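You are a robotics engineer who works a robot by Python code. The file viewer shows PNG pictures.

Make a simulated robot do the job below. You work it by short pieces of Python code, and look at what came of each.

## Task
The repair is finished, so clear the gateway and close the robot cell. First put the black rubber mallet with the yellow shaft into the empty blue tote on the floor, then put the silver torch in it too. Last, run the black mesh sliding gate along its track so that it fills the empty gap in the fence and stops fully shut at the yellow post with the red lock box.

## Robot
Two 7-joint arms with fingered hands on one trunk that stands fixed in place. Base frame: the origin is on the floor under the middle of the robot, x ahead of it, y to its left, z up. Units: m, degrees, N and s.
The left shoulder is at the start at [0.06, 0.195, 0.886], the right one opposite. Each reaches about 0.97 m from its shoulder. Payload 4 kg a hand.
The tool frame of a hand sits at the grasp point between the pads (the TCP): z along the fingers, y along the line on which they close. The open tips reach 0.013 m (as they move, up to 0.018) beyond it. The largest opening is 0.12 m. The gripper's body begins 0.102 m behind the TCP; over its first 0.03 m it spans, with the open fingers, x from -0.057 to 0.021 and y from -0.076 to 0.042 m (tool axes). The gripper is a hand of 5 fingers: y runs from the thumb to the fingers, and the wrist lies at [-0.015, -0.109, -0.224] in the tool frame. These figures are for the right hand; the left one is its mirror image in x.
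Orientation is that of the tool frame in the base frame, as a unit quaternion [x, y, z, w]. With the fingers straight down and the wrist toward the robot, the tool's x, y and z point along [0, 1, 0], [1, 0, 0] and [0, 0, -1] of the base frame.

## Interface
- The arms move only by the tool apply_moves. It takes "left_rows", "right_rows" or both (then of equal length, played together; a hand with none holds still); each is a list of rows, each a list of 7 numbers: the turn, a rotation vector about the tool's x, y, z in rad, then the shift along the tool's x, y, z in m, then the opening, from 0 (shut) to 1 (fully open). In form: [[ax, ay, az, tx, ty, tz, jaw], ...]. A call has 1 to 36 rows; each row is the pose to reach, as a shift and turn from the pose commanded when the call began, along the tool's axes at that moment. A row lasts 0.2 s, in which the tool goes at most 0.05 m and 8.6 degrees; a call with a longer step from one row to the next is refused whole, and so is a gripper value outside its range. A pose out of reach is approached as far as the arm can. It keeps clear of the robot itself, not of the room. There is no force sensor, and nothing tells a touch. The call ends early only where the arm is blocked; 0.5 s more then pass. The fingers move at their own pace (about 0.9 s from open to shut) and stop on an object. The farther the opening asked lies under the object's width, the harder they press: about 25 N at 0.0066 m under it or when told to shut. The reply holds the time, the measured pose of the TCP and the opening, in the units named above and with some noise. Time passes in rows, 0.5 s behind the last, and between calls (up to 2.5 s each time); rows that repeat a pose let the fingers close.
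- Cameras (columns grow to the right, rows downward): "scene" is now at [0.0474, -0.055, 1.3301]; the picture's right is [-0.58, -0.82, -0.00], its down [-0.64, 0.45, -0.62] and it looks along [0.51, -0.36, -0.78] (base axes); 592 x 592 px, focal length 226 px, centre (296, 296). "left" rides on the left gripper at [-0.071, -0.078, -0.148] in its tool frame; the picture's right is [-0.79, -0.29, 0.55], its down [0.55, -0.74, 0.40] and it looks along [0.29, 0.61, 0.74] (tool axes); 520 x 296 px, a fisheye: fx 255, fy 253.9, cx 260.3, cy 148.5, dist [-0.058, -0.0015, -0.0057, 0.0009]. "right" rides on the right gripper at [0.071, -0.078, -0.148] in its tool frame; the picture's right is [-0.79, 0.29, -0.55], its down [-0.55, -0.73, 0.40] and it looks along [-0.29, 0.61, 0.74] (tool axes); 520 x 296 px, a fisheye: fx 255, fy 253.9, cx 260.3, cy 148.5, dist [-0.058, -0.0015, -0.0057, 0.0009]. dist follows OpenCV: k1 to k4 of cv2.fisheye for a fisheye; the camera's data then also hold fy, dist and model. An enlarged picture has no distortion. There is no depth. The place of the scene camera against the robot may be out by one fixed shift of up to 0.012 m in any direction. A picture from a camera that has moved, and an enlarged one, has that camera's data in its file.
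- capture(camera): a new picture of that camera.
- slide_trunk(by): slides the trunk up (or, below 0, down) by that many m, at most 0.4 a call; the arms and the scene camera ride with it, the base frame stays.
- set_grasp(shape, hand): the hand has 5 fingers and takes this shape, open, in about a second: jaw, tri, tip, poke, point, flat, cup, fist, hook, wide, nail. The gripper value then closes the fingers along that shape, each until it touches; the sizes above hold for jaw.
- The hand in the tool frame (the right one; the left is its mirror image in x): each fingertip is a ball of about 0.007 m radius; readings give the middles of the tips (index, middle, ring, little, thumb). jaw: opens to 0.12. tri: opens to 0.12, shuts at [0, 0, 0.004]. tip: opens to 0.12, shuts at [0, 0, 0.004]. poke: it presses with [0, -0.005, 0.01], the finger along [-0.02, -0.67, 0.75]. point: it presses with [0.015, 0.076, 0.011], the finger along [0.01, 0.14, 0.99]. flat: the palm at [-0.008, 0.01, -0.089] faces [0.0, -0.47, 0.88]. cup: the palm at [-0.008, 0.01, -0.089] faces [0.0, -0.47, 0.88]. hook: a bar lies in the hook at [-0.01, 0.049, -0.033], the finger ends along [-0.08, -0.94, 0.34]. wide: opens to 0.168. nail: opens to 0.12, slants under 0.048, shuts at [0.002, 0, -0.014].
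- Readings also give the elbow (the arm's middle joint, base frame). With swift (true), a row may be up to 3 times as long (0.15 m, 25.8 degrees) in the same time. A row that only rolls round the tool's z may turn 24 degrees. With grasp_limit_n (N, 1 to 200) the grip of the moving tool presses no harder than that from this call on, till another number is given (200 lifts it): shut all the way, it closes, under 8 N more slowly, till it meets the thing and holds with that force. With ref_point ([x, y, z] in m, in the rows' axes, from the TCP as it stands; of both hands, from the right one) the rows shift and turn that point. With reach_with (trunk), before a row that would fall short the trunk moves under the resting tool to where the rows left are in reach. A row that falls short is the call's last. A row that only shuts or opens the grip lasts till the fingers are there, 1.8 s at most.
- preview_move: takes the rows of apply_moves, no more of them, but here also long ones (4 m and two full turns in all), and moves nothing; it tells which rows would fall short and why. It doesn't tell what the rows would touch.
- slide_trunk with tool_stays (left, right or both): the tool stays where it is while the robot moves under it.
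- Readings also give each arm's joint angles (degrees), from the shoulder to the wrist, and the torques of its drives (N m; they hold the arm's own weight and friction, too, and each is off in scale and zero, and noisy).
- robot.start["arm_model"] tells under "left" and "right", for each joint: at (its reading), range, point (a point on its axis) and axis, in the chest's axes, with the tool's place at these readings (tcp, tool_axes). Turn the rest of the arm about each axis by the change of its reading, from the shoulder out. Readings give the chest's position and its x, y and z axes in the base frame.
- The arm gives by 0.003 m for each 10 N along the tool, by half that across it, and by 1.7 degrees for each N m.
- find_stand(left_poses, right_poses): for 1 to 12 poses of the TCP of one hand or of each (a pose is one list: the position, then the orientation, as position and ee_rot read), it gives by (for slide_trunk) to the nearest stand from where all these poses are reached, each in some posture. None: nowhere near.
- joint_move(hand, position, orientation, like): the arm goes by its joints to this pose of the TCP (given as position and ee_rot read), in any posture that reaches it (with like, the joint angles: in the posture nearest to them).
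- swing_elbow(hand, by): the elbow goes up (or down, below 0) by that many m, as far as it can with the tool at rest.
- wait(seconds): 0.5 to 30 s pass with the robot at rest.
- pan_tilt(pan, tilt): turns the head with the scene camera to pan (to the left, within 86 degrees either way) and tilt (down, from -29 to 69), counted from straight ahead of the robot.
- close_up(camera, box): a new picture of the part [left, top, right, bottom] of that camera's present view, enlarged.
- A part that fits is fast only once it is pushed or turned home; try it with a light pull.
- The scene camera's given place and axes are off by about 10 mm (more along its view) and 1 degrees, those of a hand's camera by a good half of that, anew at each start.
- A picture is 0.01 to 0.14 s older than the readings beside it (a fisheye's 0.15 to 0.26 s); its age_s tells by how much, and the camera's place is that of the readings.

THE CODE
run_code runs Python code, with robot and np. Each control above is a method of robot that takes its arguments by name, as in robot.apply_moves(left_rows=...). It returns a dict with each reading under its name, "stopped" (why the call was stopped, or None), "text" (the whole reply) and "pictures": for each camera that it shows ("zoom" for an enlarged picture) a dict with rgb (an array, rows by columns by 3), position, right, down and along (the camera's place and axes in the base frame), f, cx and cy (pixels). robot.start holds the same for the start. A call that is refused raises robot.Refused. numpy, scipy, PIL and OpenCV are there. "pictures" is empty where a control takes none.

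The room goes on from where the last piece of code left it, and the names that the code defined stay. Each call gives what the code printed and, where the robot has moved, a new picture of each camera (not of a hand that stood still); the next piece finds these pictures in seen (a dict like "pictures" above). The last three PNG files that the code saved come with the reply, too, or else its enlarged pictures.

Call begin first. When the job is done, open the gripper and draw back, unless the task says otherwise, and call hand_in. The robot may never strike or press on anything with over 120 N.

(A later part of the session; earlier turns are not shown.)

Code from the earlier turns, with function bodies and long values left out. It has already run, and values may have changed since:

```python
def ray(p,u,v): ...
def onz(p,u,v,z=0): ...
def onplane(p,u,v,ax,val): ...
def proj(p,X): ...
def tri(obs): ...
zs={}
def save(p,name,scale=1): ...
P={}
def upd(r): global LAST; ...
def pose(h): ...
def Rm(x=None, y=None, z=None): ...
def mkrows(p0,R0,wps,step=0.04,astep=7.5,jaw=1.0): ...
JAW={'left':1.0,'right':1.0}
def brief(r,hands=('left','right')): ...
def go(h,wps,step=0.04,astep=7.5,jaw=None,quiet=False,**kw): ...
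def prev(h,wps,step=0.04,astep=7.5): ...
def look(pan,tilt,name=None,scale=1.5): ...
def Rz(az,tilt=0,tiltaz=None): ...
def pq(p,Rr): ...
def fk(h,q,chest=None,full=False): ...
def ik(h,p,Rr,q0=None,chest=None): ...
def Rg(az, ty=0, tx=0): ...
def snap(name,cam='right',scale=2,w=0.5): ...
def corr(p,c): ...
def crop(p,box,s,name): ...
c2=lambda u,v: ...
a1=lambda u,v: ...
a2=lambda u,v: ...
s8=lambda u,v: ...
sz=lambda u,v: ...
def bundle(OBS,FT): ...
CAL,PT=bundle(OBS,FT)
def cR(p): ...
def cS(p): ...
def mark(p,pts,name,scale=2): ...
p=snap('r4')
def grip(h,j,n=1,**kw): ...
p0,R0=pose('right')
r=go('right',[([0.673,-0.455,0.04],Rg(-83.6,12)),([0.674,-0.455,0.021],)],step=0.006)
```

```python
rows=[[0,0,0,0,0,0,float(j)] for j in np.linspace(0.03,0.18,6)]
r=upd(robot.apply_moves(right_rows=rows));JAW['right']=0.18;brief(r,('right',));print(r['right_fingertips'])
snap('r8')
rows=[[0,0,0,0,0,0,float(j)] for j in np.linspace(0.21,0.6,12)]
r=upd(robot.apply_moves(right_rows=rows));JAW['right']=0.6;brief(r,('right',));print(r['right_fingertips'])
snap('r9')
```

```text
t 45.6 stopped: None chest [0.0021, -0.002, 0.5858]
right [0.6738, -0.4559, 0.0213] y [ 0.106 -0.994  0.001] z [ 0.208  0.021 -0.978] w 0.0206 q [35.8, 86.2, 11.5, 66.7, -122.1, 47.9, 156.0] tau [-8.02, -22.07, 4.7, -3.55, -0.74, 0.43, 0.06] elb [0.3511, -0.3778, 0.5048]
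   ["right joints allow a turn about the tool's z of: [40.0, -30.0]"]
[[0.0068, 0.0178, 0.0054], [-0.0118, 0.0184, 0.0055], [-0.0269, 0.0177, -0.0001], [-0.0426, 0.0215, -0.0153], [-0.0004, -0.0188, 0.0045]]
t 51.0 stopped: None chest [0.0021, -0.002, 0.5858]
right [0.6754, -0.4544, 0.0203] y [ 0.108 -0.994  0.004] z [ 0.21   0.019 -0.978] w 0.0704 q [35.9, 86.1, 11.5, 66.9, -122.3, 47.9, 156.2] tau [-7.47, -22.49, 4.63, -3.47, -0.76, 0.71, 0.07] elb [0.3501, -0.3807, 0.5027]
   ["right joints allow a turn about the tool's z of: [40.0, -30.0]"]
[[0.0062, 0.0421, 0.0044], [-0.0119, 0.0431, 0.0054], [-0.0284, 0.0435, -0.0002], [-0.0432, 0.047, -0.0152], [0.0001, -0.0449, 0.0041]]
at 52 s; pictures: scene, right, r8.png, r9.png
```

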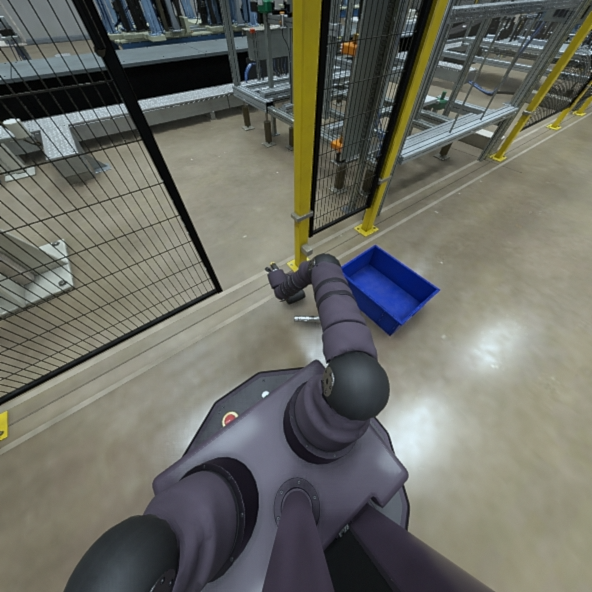

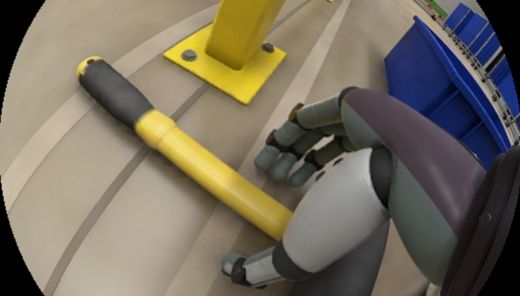

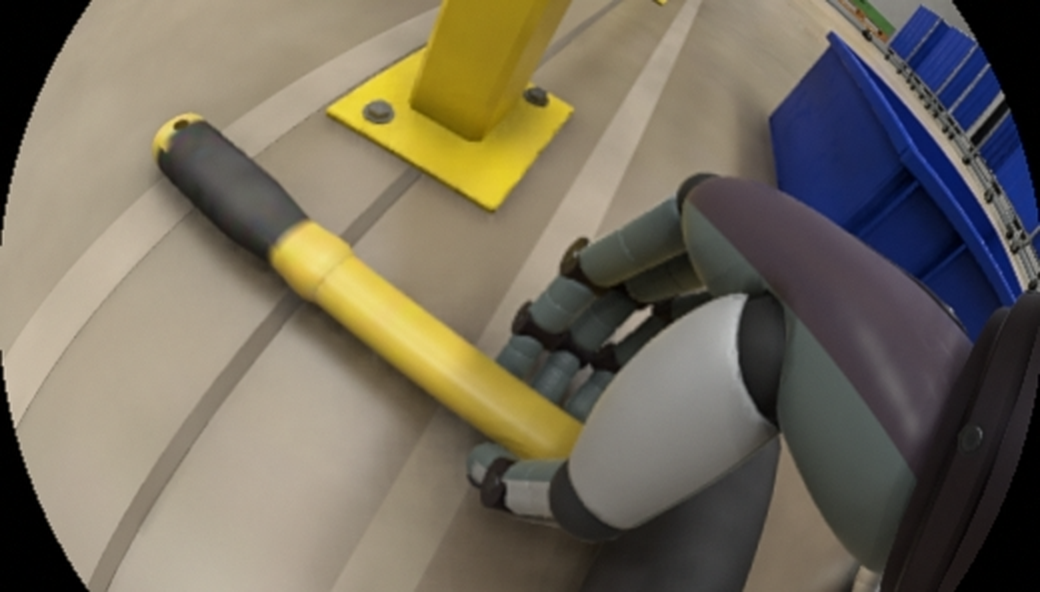

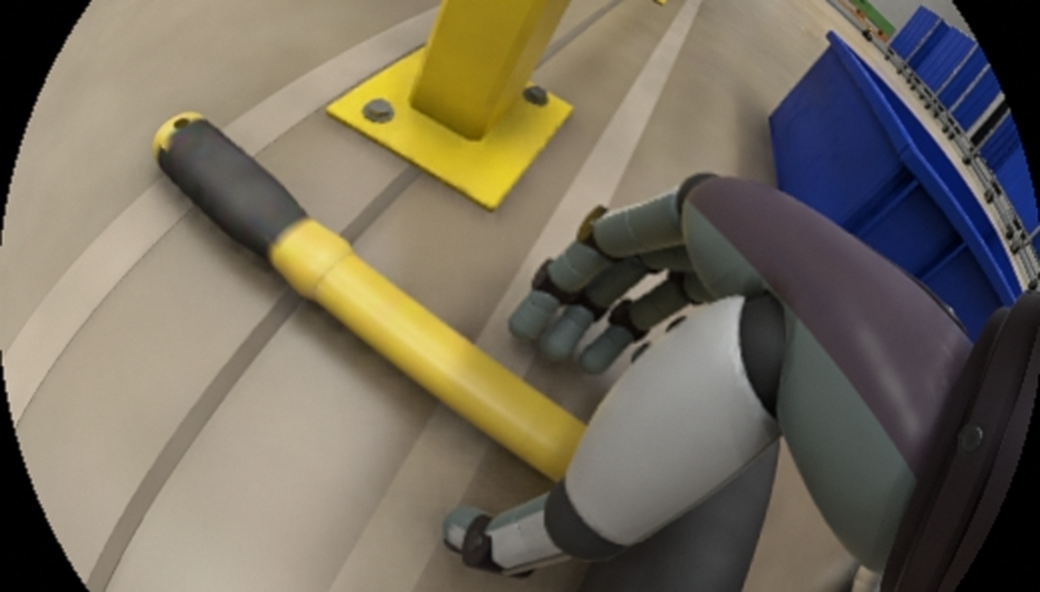

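```python
r=go('right',[([0.672,-0.455,0.10],Rg(-83.6,12)),([0.56,-0.47,0.13],Rg(-92,10),1.0)],step=0.025)
p=snap('r10')
zs['m2']=robot.close_up(camera='right',box=[130,140,290,296])['pictures']['zoom'];save(zs['m2'],'m2.png',1.5)
```

```text
t 53.9 stopped: None chest [0.002, -0.0021, 0.5858]
right [0.5597, -0.4702, 0.1284] y [-0.036 -0.999 -0.007] z [ 0.169  0.001 -0.986] w 0.1113 q [43.1, 61.2, 14.3, 104.8, -123.3, 58.1, 169.0] tau [-6.23, -21.21, 5.4, -1.52, -0.65, 0.77, 0.01] elb [0.3043, -0.4445, 0.6375]
   ["right joints allow a turn about the tool's z of: [60.0, -40.0]"]
at 55 s; pictures: scene, right, r10.png, m2.png
```

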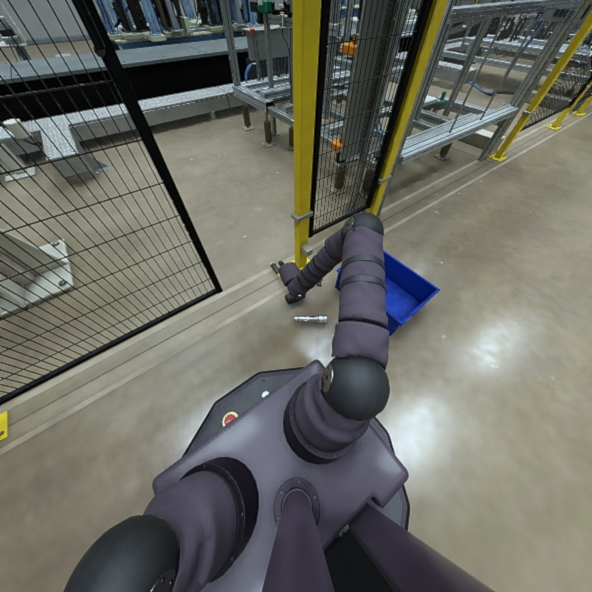

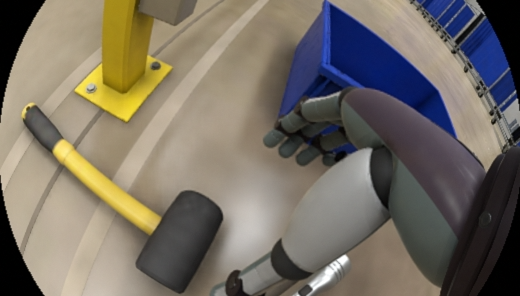

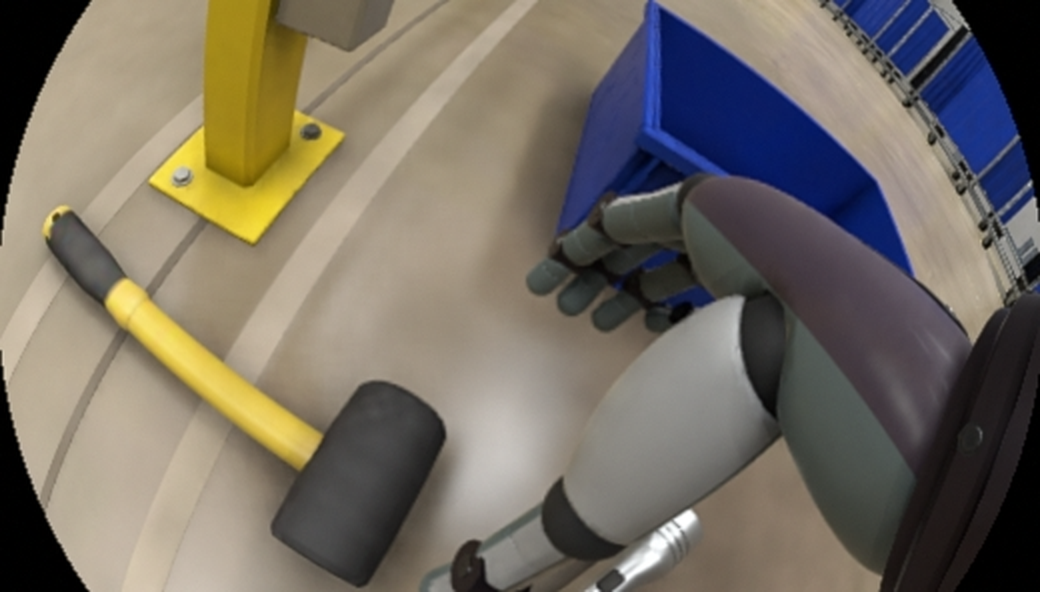

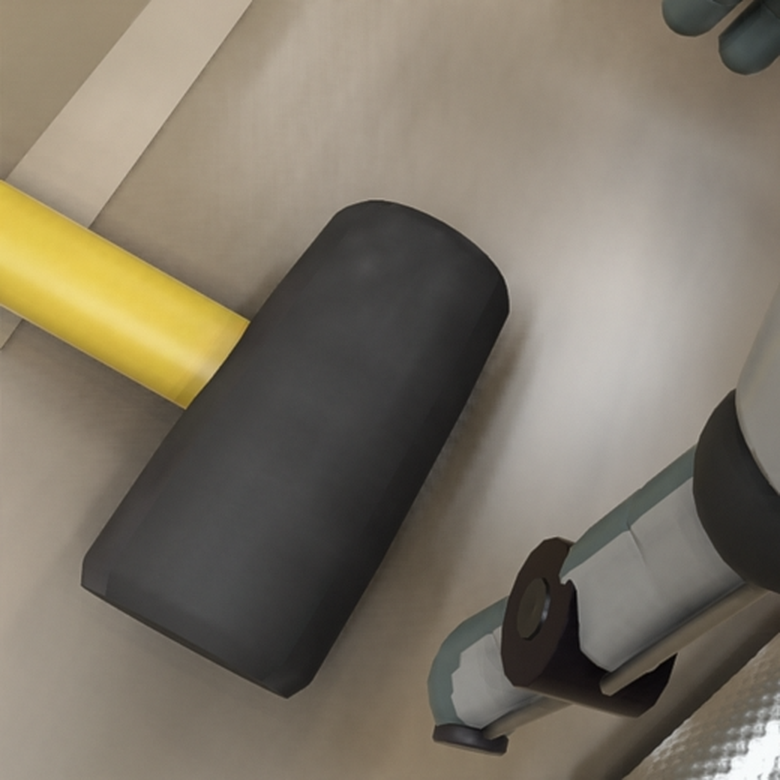

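```python
m2=cR(zs['m2']);p=cR(P['r10'])
f=lambda u,v,z=0.028:onz(m2,u/1.5-.5,v/1.5-.5,z)
A,B=f(82,586),f(289,697)
print('near face',A,B,np.linalg.norm(A-B))
print('sides',f(83,560),f(340,208),f(308,685),f(509,310))
print('far face top',f(455,228,0.053),f(455,228,0.05))
print('neck',f(250,321),f(187,408))
print('collar',onz(p,115/2,293/2,0.018),'hole',onz(p,58/2,216/2,0.021))
print('plate',onz(p,253/2,243/2,0.004),PT['plA'])
print('tote',tri([(p,652/2,0),(cR(P['r1']),614/2,148/2)]),onz(p,648/2,130/2,0.146))
h=cS(P['h4'])
for u,v in ((437,446),(497,441),(588,570),(503,579)): print(onz(h,u,v,0.146))
h=cS(seen['scene'])
print(onz(h,440,289,.146),onz(h,374,246,.146))
```

```text
near face [ 0.6232 -0.3997  0.028 ] [ 0.573  -0.3942  0.028 ] 0.050474136898388595
sides [ 0.6258 -0.404   0.028 ] [ 0.6146 -0.4986  0.028 ] [ 0.5702 -0.3973  0.028 ] [ 0.5595 -0.4926  0.028 ]
far face top [ 0.5855 -0.4972  0.053 ] [ 0.5853 -0.4984  0.05  ]
neck [ 0.6205 -0.462   0.028 ] [ 0.623  -0.4385  0.028 ]
collar [ 0.7816 -0.4676  0.018 ] hole [ 0.8699 -0.482   0.021 ]
plate [ 0.7258 -0.5567  0.004 ] [ 0.7277 -0.5577  0.0039]
tote (array([ 0.5541, -0.9549,  0.1506]), [0.0002, 0.0002]) [ 0.5359 -0.6741  0.146 ]
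[ 0.5475 -0.6789  0.146 ]
[ 0.5664 -0.9784  0.146 ]
[ 0.1698 -0.9953  0.146 ]
[ 0.153  -0.6939  0.146 ]
[ 0.1621 -0.9891  0.146 ] [ 0.5507 -0.9507  0.146 ]
at 55 s; pictures: none, as the robot has not moved
```

```python
wps=[([0.52,-0.48,0.30],Rg(-88,5)),([0.33,-0.70,0.33],Rg(-87,0))]
prev('right',wps)
prev('right',wps+[([0.23,-0.82,0.3],Rg(-87,0)),([0.23,-0.82,0.035],)])
prev('right',[([0.6,-0.449,0.1],Rg(-96.6,0)),([0.6,-0.449,0.028],)])
prev('right',[([0.6,-0.449,0.1],Rg(-96.6,5)),([0.6,-0.449,0.028],)])
```

```text
13 every row is in reach
right fingertips at the last pose, as now bent (base frame): [[0.34, -0.767, 0.328], [0.323, -0.768, 0.329], [0.306, -0.769, 0.333], [0.291, -0.771, 0.351], [0.327, -0.634, 0.331]]
24 every row is in reach
right fingertips at the last pose, as now bent (base frame): [[0.24, -0.889, 0.034], [0.223, -0.89, 0.035], [0.206, -0.891, 0.039], [0.191, -0.893, 0.057], [0.228, -0.755, 0.037]]
4 every row is in reach
right fingertips at the last pose, as now bent (base frame): [[0.598, -0.518, 0.025], [0.581, -0.516, 0.026], [0.564, -0.514, 0.03], [0.549, -0.513, 0.048], [0.608, -0.384, 0.028]]
4 every row is in reach
right fingertips at the last pose, as now bent (base frame): [[0.598, -0.518, 0.025], [0.581, -0.516, 0.025], [0.564, -0.514, 0.027], [0.548, -0.513, 0.044], [0.608, -0.384, 0.028]]
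at 57 s; pictures: scene
```

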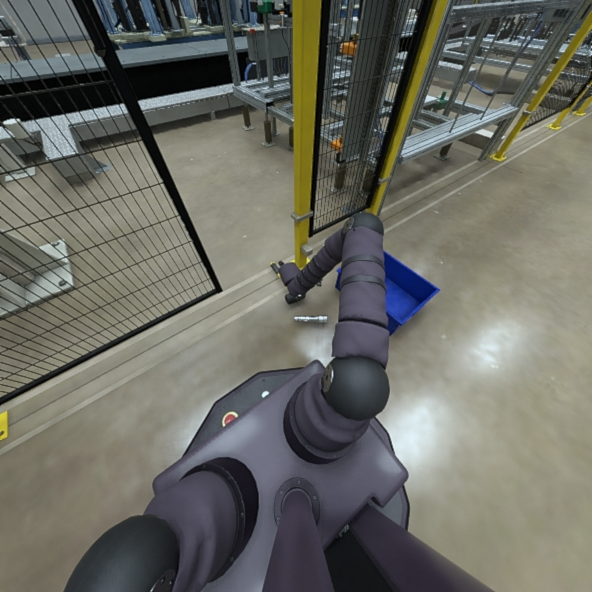

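```python
r=go('right',[([0.52,-0.48,0.30],Rg(-88,5)),([0.30,-0.72,0.33],Rg(-87,0))])
snap('t1')
r=go('right',[([0.16,-0.80,0.33],Rg(-87,0))])
snap('t2')
```

```text
t 62.1 stopped: None chest [0.0015, -0.0023, 0.5858]
right [0.3006, -0.7202, 0.332] y [ 0.05  -0.999  0.008] z [ 0.002 -0.008 -1.   ] w 0.1113 q [70.8, 19.7, 5.5, 119.0, -125.3, 24.2, 137.6] tau [-1.66, -18.96, 2.15, -5.58, -0.23, 0.82, 0.18] elb [0.1146, -0.4375, 0.8366]
   ["right joints allow a turn about the tool's z of: [150.0, -350.0]"]
t 64.6 stopped: None chest [0.0013, -0.0024, 0.5858]
right [0.1586, -0.8, 0.3298] y [ 0.054 -0.999 -0.008] z [-0.002  0.008 -1.   ] w 0.1113 q [101.6, 23.2, 18.3, 109.1, -142.1, 10.5, 136.9] tau [0.79, -19.72, 2.78, -5.37, 0.15, 0.77, 0.15] elb [0.0353, -0.4617, 0.8187]
   ["right joints allow a turn about the tool's z of: [150.0, -150.0]"]
at 65 s; pictures: scene, right, t1.png, t2.png
```

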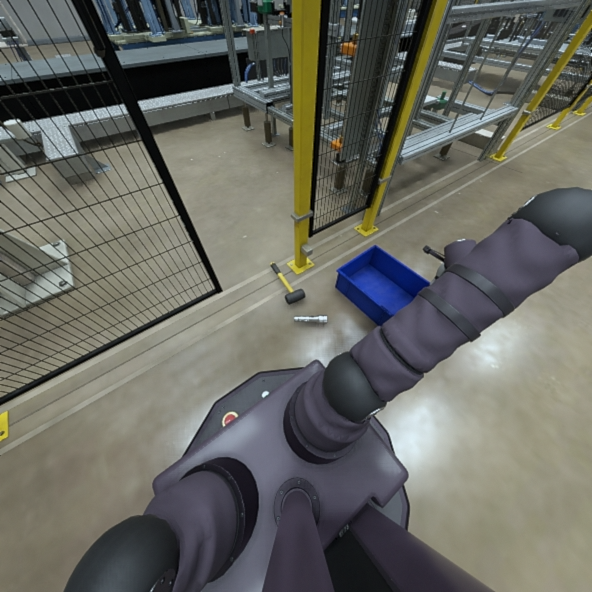

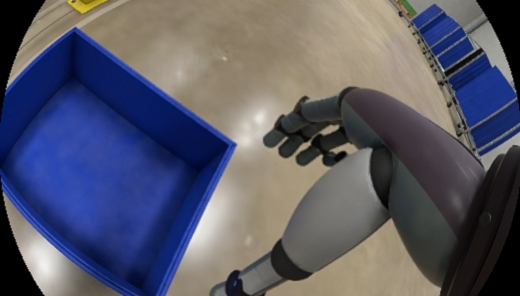

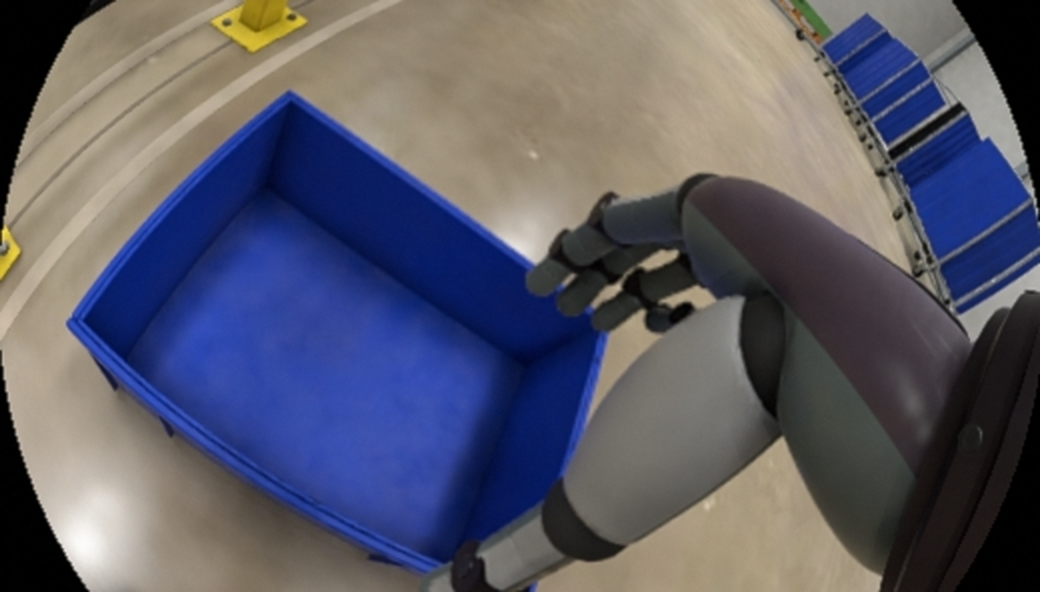

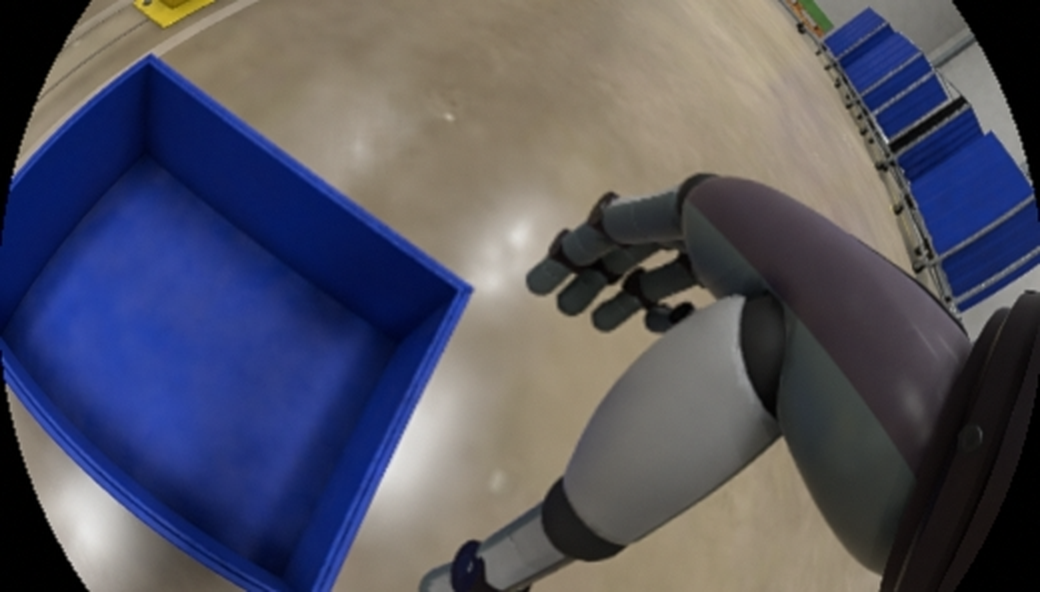

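```python
t1=cR(P['t1']);t2=cR(P['t2'])
H=lambda p,u,v:(p,u/2-.5,v/2-.5)
print('FR outer',tri([H(t1,290,90),H(t2,151,54),H(cR(P['r1']),614,148),H(cR(P['r2']),745,82)]))
print('floor FR',tri([H(t1,267,186),H(t2,145,154)]),'floor BR',tri([H(t1,525,364),H(t2,398,343)]))
print('inner rim',[onz(*H(t1,u,v),0.147) for u,v in ((290,101),(82,320),(451,562),(594,337))],[onz(*H(t2,u,v),0.147) for u,v in ((151,64),(457,290),(313,585),(281,578))])
print('outer rim',[onz(*H(t1,u,v),0.147) for u,v in ((290,90),(66,323),(608,337))],onz(*H(t2,473,289),0.147))
print('floor',[onz(*H(t1,u,v),0.006) for u,v in ((267,186),(525,364))],[onz(*H(t2,u,v),0.006) for u,v in ((145,154),(398,343))])
```

```text
FR outer (array([ 0.5543, -0.9662,  0.1437]), [0.0009, 0.0026, 0.0014, 0.0024])
floor FR (array([ 0.5371, -0.9516,  0.0099]), [0.0013, 0.0013]) floor BR (array([ 0.1666, -0.9755,  0.0077]), [0.0018, 0.0018])
inner rim [array([ 0.5411, -0.9507,  0.147 ]), array([ 0.5273, -0.6777,  0.147 ]), array([ 0.2154, -0.6979,  0.147 ]), array([ 0.1701, -0.9534,  0.147 ])] [array([ 0.5342, -0.9533,  0.147 ]), array([ 0.1659, -0.9723,  0.147 ]), array([ 0.1517, -0.7124,  0.147 ]), array([ 0.172 , -0.7051,  0.147 ])]
outer rim [array([ 0.5518, -0.9619,  0.147 ]), array([ 0.5369, -0.6664,  0.147 ]), array([ 0.1546, -0.9654,  0.147 ])] [ 0.1547 -0.9834  0.147 ]
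floor [array([ 0.5394, -0.9556,  0.006 ]), array([ 0.1665, -0.9786,  0.006 ])] [array([ 0.5387, -0.9523,  0.006 ]), array([ 0.1656, -0.9745,  0.006 ])]
at 65 s; pictures: none, as the robot has not moved
```

```python
r=go('right',[([0.30,-0.70,0.33],Rg(-87,0)),([0.52,-0.48,0.30],Rg(-92,2))])
r=upd(robot.set_grasp(shape='wide',hand='right'));JAW['right']=1.0;brief(r,('right',));print(r['right_fingertips'])
r=go('right',[([0.601,-0.449,0.09],Rg(-96.6,2),0.82)],step=0.03);print(r['right_fingertips'])
p=snap('r11')
hc=np.array([0.592,-0.448,0.028]);ha=np.array([np.cos(np.radians(-96.6)),np.sin(np.radians(-96.6)),0]);hs=np.array([-ha[1],ha[0],0])
ring=[hc+s*0.0515*ha+0.026*(np.cos(a)*hs+np.sin(a)*np.array([0,0,1])) for s in(-1,1) for a in np.linspace(0,2*np.pi,12,endpoint=False)]
mark(cR(p),ring+[hc+hs*d-[0,0,d*0.055] for d in (0.03,0.1,0.19,0.28)],'r11.png')
```

```text
t 70.3 stopped: None chest [0.0019, -0.0021, 0.5858]
right [0.5211, -0.4785, 0.3007] y [-0.032 -0.999  0.007] z [ 0.034 -0.009 -0.999] w 0.1113 q [48.3, 38.3, 29.7, 119.2, -102.1, 66.1, 148.4] tau [-4.21, -18.0, 5.92, -3.38, -1.06, 0.72, 0.11] elb [0.2355, -0.4436, 0.7679]
   ["right joints allow a turn about the tool's z of: [120.0, -360.0]"]
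t 71.2 stopped: None chest [0.0019, -0.0021, 0.5857]
right [0.5209, -0.4787, 0.3007] y [-0.032 -0.999  0.005] z [ 0.034 -0.007 -0.999] w 0.1674 q [48.4, 38.2, 29.6, 119.2, -102.3, 66.0, 148.4] tau [-5.1, -18.66, 6.4, -3.17, -1.01, 0.89, 0.09] elb [0.2355, -0.4436, 0.7679]
[[0.006, 0.0905, -0.0125], [-0.0112, 0.0895, -0.011], [-0.0277, 0.0907, -0.0171], [-0.0453, 0.087, -0.0303], [0.0003, -0.0902, -0.0147]]
t 73.3 stopped: None chest [0.0001, -0.0005, 0.584]
right [0.6032, -0.4491, 0.091] y [-0.114 -0.993  0.   ] z [ 0.03  -0.004 -1.   ] w 0.1384 q [38.7, 74.1, 21.1, 85.1, -108.4, 66.8, 153.0] tau [-7.18, -21.52, 5.94, -2.98, -0.88, 0.9, 0.14] elb [0.3399, -0.4124, 0.5725]
   ["right joints allow a turn about the tool's z of: [70.0, -60.0]"]
[[0.0057, 0.0757, -0.0002], [-0.011, 0.0758, -0.0002], [-0.0285, 0.077, -0.0048], [-0.0439, 0.0767, -0.0238], [0.0003, -0.0766, -0.0023]]
at 74 s; pictures: scene, right, r11.png
```

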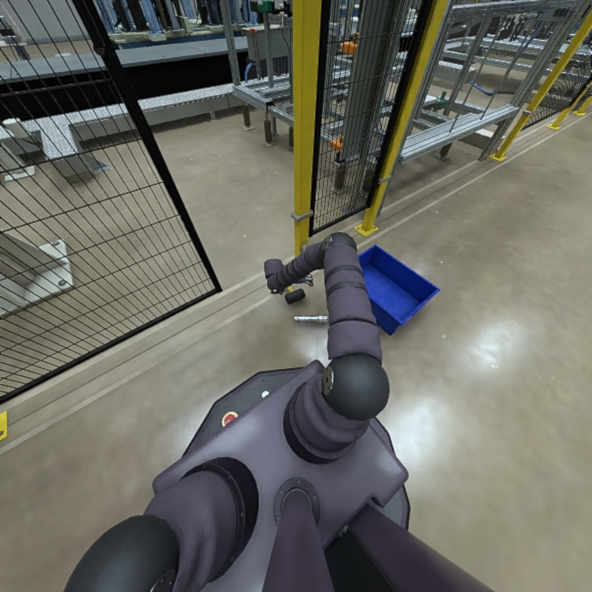

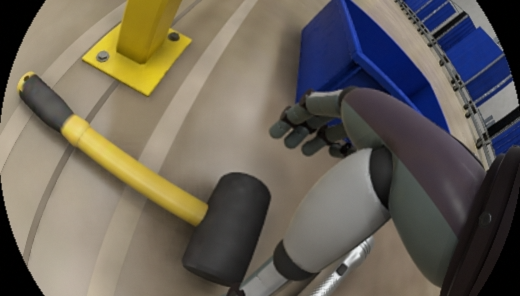

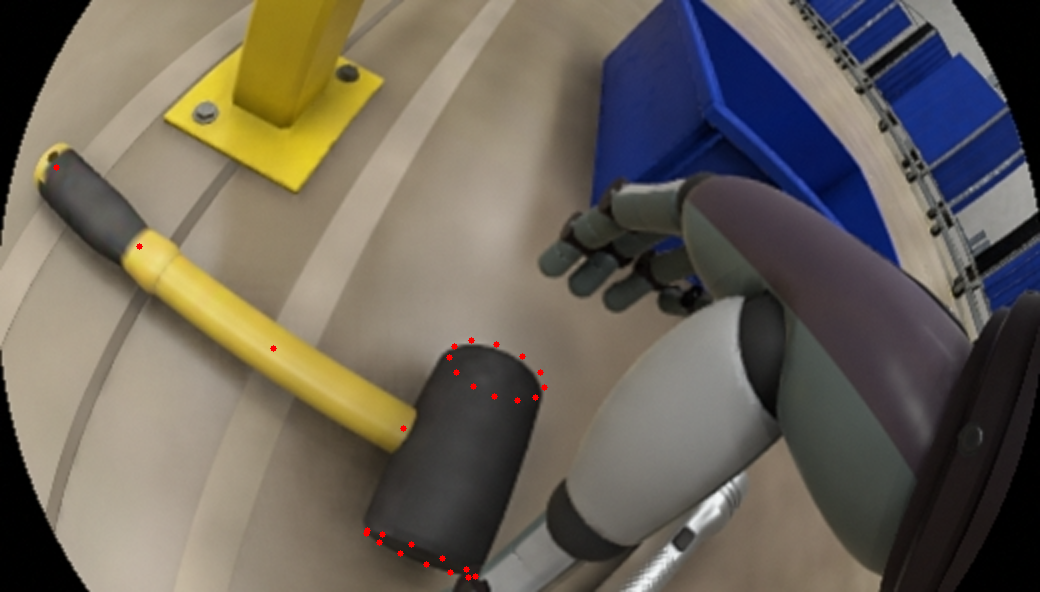

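```python
r=go('right',[([0.602,-0.448,0.029],Rg(-96.6,2))],step=0.015)
p=snap('r12')
print(LAST['right_position'],[ (pose('right')[0]+pose('right')[1].apply(t)).round(3) for t in LAST['right_fingertips']])
mark(cR(p),ring+[hc+hs*d-[0,0,d*0.055] for d in (0.03,0.1,0.19,0.28)],'r12.png')
```

```text
t 75.3 stopped: None chest [0.0001, -0.0005, 0.5841]
right [0.5997, -0.4484, 0.0272] y [-0.114 -0.993  0.   ] z [ 0.034 -0.004 -0.999] w 0.1384 q [38.6, 83.0, 18.8, 76.0, -111.0, 64.0, 153.3] tau [-7.62, -21.19, 5.2, -2.21, -0.98, 0.75, 0.15] elb [0.3432, -0.3989, 0.5192]
   ["right joints allow a turn about the tool's z of: [50.0, -60.0]"]
[0.5997, -0.4481, 0.0272] [array([ 0.597, -0.524,  0.028]), array([ 0.58 , -0.522,  0.027]), array([ 0.562, -0.521,  0.031]), array([ 0.547, -0.519,  0.049]), array([ 0.609, -0.372,  0.03 ])]
at 76 s; pictures: scene, right, r12.png
```

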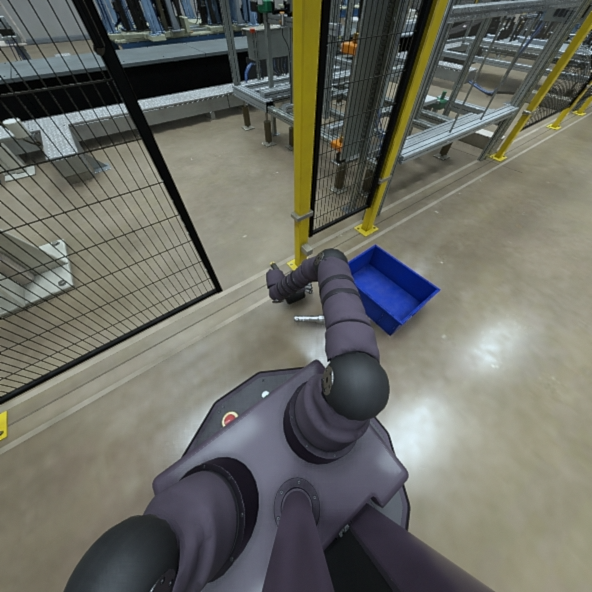

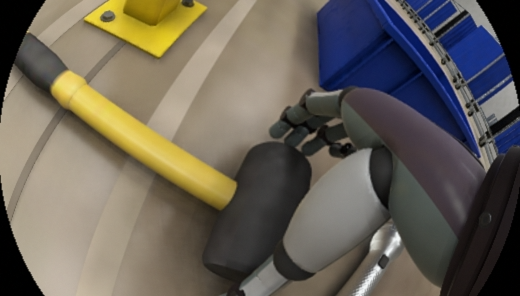

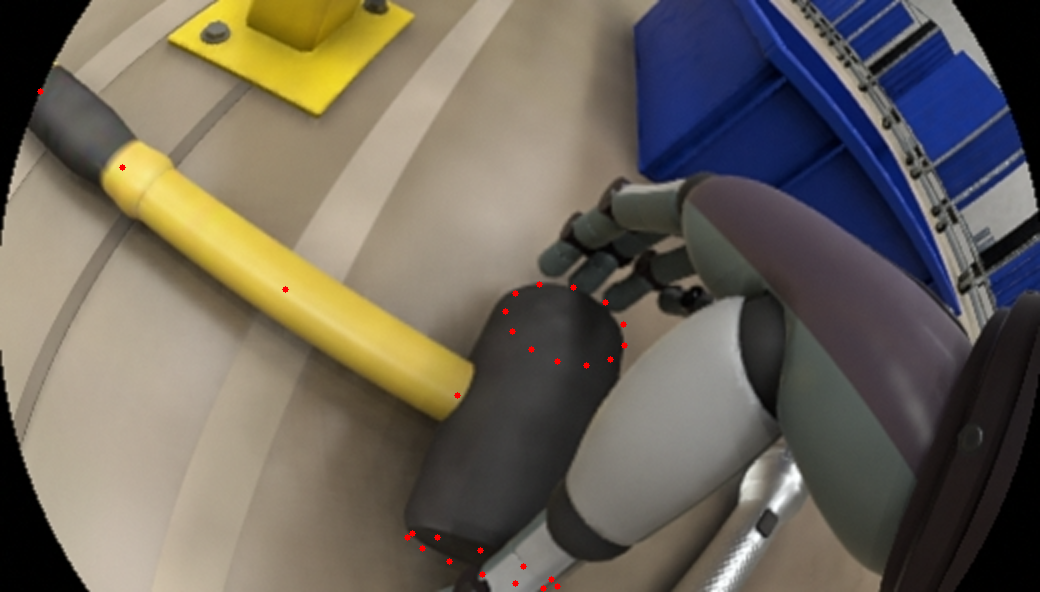

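```python
r=go('right',[([0.602,-0.448,0.029],Rg(-96.6,2))],quiet=True)
rows=[[0,0,0,0,0,0,float(j)] for j in (0.74,0.68,0.62,0.56,0.5,0.5,0.5)]
r=upd(robot.apply_moves(right_rows=rows));JAW['right']=0.5;brief(r,('right',));print(r['right_fingertips'])
snap('r13')
p0,R0=pose('right')
r=go('right',[(p0+[0,0,0.05],)],step=0.007)
print(r['right_fingertips'])
snap('r14',w=1.0)
print(LAST['right_fingertips'],LAST['right_grip_width'])
zs['g4']=robot.close_up(camera='scene',box=[245,235,335,325])['pictures']['zoom'];save(zs['g4'],'g4.png')
```

```text
t 79.1 stopped: None chest [0.0001, -0.0005, 0.5841]
right [0.6029, -0.4479, 0.032] y [-0.114 -0.993  0.006] z [ 0.033 -0.01  -0.999] w 0.1061 q [38.3, 82.9, 18.9, 75.9, -111.0, 64.3, 153.4] tau [-4.9, -19.93, 4.52, -1.48, -0.08, 1.11, 0.05] elb [0.3429, -0.3962, 0.5197]
   ["right joints allow a turn about the tool's z of: [50.0, -60.0]"]
[[0.0059, 0.061, 0.0054], [-0.011, 0.062, 0.0045], [-0.0279, 0.0626, 0.0007], [-0.0416, 0.0595, -0.0134], [-0.0005, -0.0486, 0.0057]]
t 82.0 stopped: None chest [0.0008, 0.0004, 0.5879]
right [0.6033, -0.45, 0.0795] y [-0.12  -0.993 -0.   ] z [ 0.034 -0.004 -0.999] w 0.1054 q [39.3, 76.5, 21.4, 82.9, -109.7, 66.7, 153.1] tau [-7.84, -24.99, 7.2, -2.93, -1.28, 1.22, 0.17] elb [0.341, -0.4097, 0.5604]
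   ["right joints allow a turn about the tool's z of: [60.0, -60.0]"]
[[0.0059, 0.061, 0.0054], [-0.011, 0.062, 0.0045], [-0.0279, 0.0626, 0.0007], [-0.0416, 0.0595, -0.0134], [-0.0008, -0.0489, 0.0065]]
[[0.0059, 0.061, 0.0054], [-0.011, 0.062, 0.0045], [-0.027, 0.0622, -0.0003], [-0.0416, 0.0595, -0.0134], [-0.0008, -0.0489, 0.0065]] 0.1053
at 83 s; pictures: scene, right, r13.png, r14.png, g4.png
```

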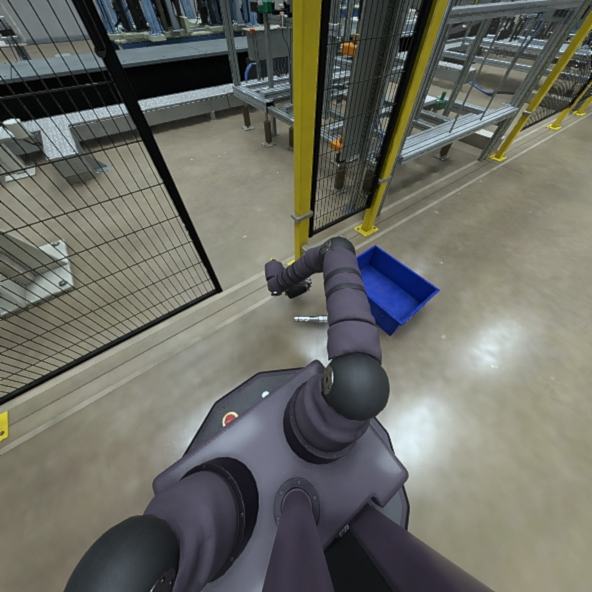

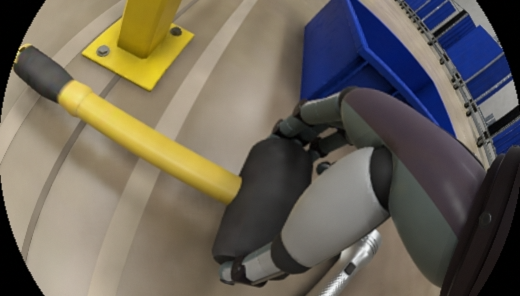

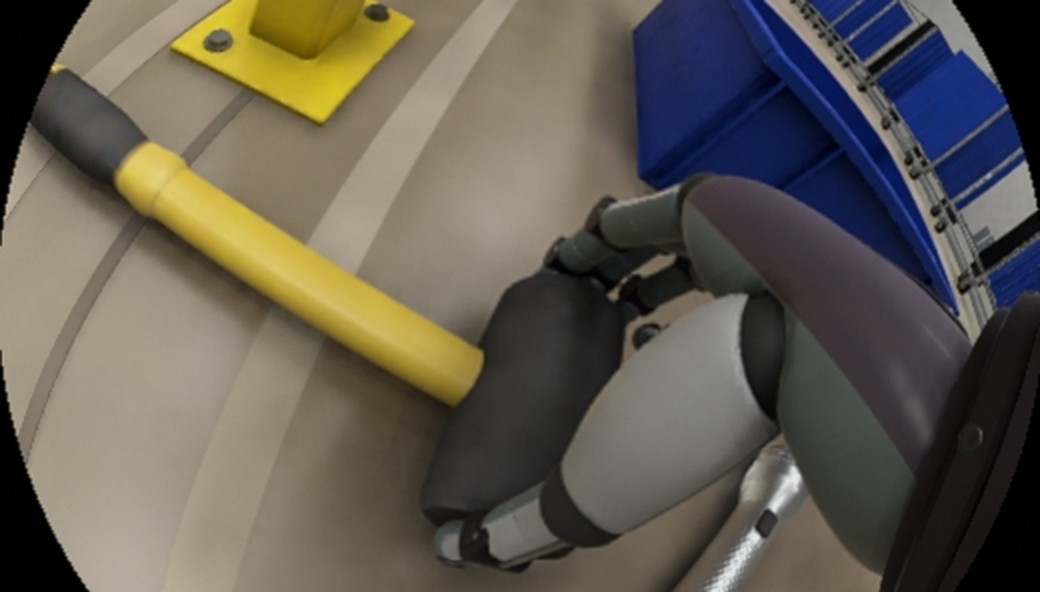

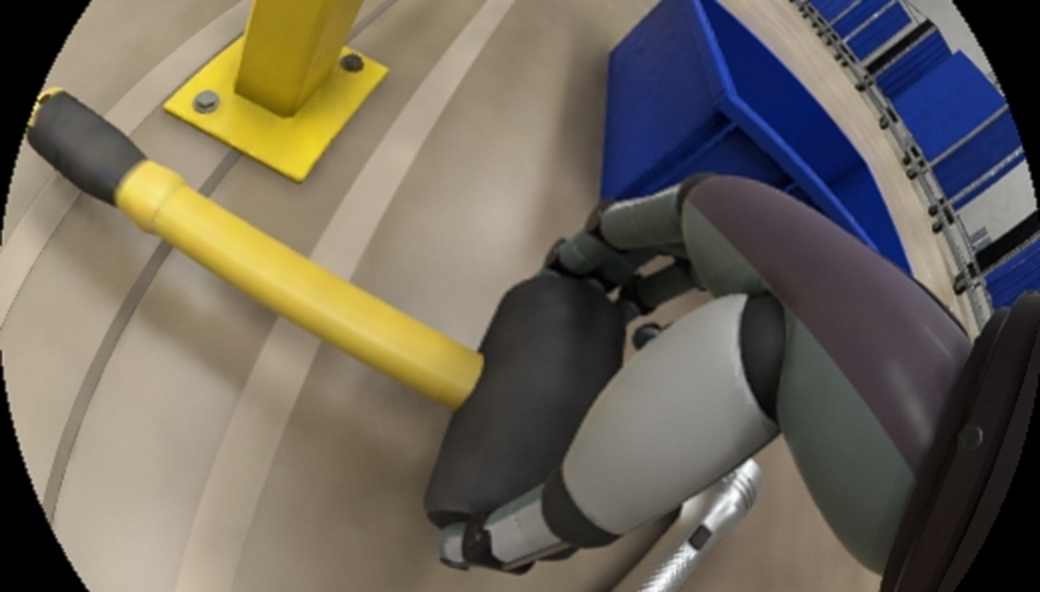

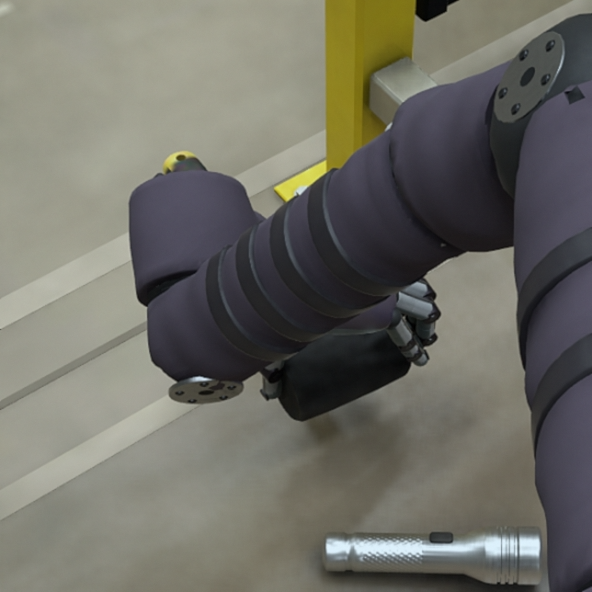

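```python
w1=[([0.52,-0.46,0.19],Rg(-90,2)),([0.39,-0.53,0.27],Rg(-87,2))]
w2=[([0.33,-0.66,0.27],),([0.225,-0.855,0.26],)]
prev('right',w1+w2+[([0.225,-0.855,0.037],)])
r=go('right',w1,step=0.018,astep=3);print(r['right_fingertips'])
snap('r15')
```

```text
25 every row is in reach
right fingertips at the last pose, as now bent (base frame): [[0.235, -0.915, 0.03], [0.218, -0.916, 0.031], [0.202, -0.917, 0.035], [0.186, -0.915, 0.047], [0.222, -0.805, 0.03]]
t 87.2 stopped: None chest [0.0003, 0.0003, 0.5877]
right [0.3895, -0.5275, 0.2705] y [ 0.056 -0.998  0.001] z [ 0.042  0.001 -0.999] w 0.1052 q [64.4, 29.3, 21.3, 135.7, -128.1, 52.8, 158.0] tau [-3.8, -18.16, 5.4, -2.14, -1.01, 1.38, 0.28] elb [0.1589, -0.4628, 0.799]
   ["right joints allow a turn about the tool's z of: [160.0, -30.0]"]
[[0.0061, 0.0598, 0.0061], [-0.0095, 0.0608, 0.0049], [-0.0274, 0.0613, 0.0013], [-0.0416, 0.0595, -0.0134], [-0.002, -0.0504, 0.006]]
at 88 s; pictures: scene, right, r15.png
```

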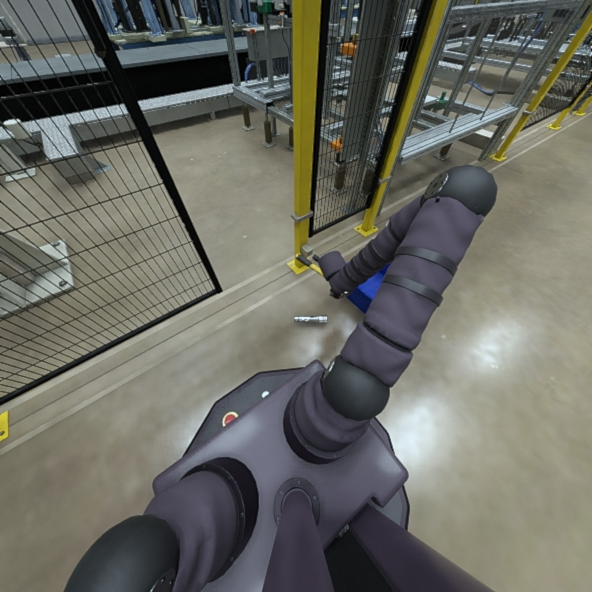

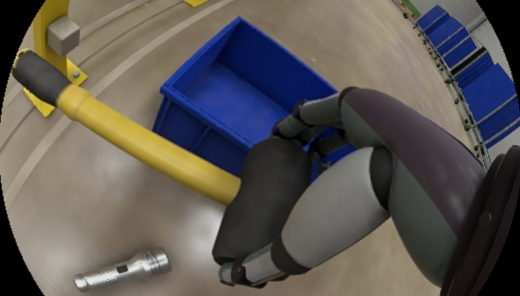

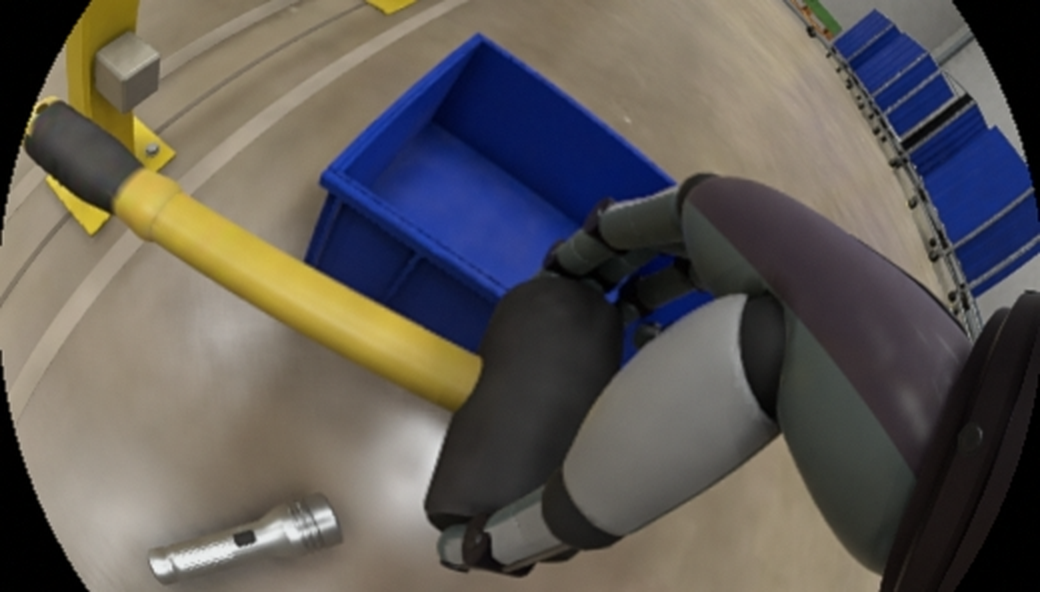

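```python
r=go('right',w2,step=0.02,astep=3);print(r['right_fingertips'])
p=snap('r16',w=0)
def tip_est(p,u,v,L):
    pt,Rt=p['pose'];c=pt+Rt.apply([-0.009,0.005,0.002]);o,d=ray(cR(p),u/2-.5,v/2-.5)
    b=d@(o-c);t=-b+np.sqrt(b*b-((o-c)@(o-c)-L*L));X=o+t*d
    return X,Rt.inv().apply(X-pt)
print(tip_est(P['r15'],38,115,0.288),tip_est(P['r15'],128,192,0.19))
```

```text
t 92.3 stopped: None chest [0.0009, -0.0004, 0.5874]
right [0.2228, -0.8549, 0.2605] y [ 0.056 -0.998  0.001] z [ 0.042  0.001 -0.999] w 0.1047 q [87.5, 38.2, 9.0, 92.4, -137.4, 10.7, 137.3] tau [-0.5, -26.43, 3.33, -7.21, 0.12, 0.99, 0.26] elb [0.0763, -0.5138, 0.739]
   ["right joints allow a turn about the tool's z of: [100.0, -100.0]"]
[[0.0061, 0.0594, 0.006], [-0.0108, 0.0609, 0.005], [-0.0274, 0.0613, 0.0013], [-0.0416, 0.0595, -0.0134], [-0.0013, -0.0504, 0.0062]]
(array([ 0.6663, -0.5108,  0.2373]), array([ 0.2758, -0.0008,  0.0446])) (array([ 0.5688, -0.5178,  0.2452]), array([0.1785, 0.0007, 0.0325]))
at 92 s; pictures: scene, right, r16.png
```

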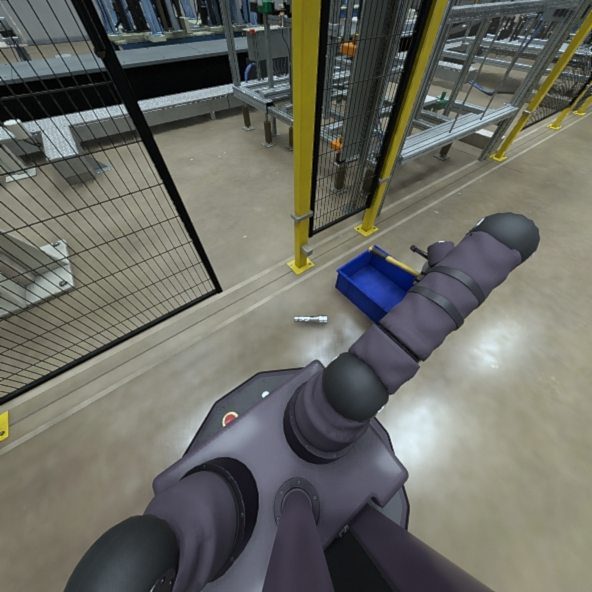

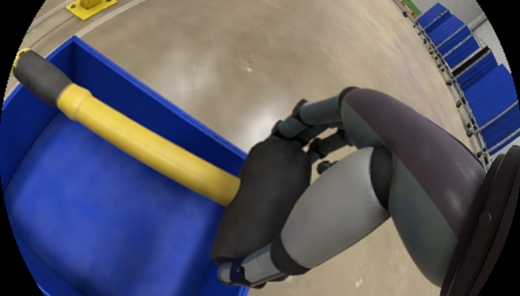

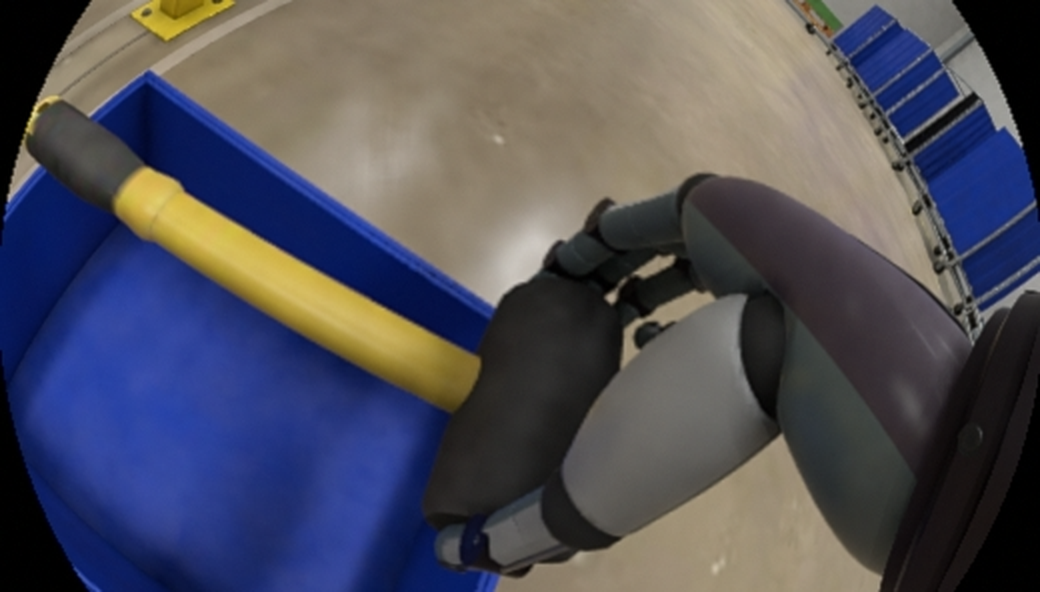

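```python
r=go('right',[([0.237,-0.86,0.23],Rg(-86.7,1.5)),([0.237,-0.86,0.16],)],step=0.014,astep=3);print(r['right_fingertips'])
p=snap('r17')
print(tip_est(p,38,115,0.288))
look(-65,55)
zs['g5']=robot.close_up(camera='scene',box=[210,200,370,360])['pictures']['zoom'];save(zs['g5'],'g5.png',1.3)
```

```text
t 94.4 stopped: None chest [0.0002, -0.0013, 0.5841]
right [0.2383, -0.8599, 0.1582] y [ 0.056 -0.998  0.003] z [ 0.026 -0.001 -1.   ] w 0.1052 q [86.9, 52.8, 10.2, 81.9, -143.0, 15.2, 140.6] tau [-0.29, -27.73, 4.1, -7.33, 0.01, 0.99, 0.22] elb [0.0831, -0.539, 0.6553]
   ["right joints allow a turn about the tool's z of: [80.0, -80.0]"]
[[0.0061, 0.0599, 0.0059], [-0.0108, 0.0609, 0.005], [-0.0288, 0.0616, 0.0008], [-0.0416, 0.06, -0.0126], [0.0006, -0.0505, 0.0055]]
(array([ 0.5145, -0.8428,  0.1201]), array([ 0.2757, -0.0016,  0.0451]))
at 96 s; pictures: scene, right, r17.png, g5.png
```

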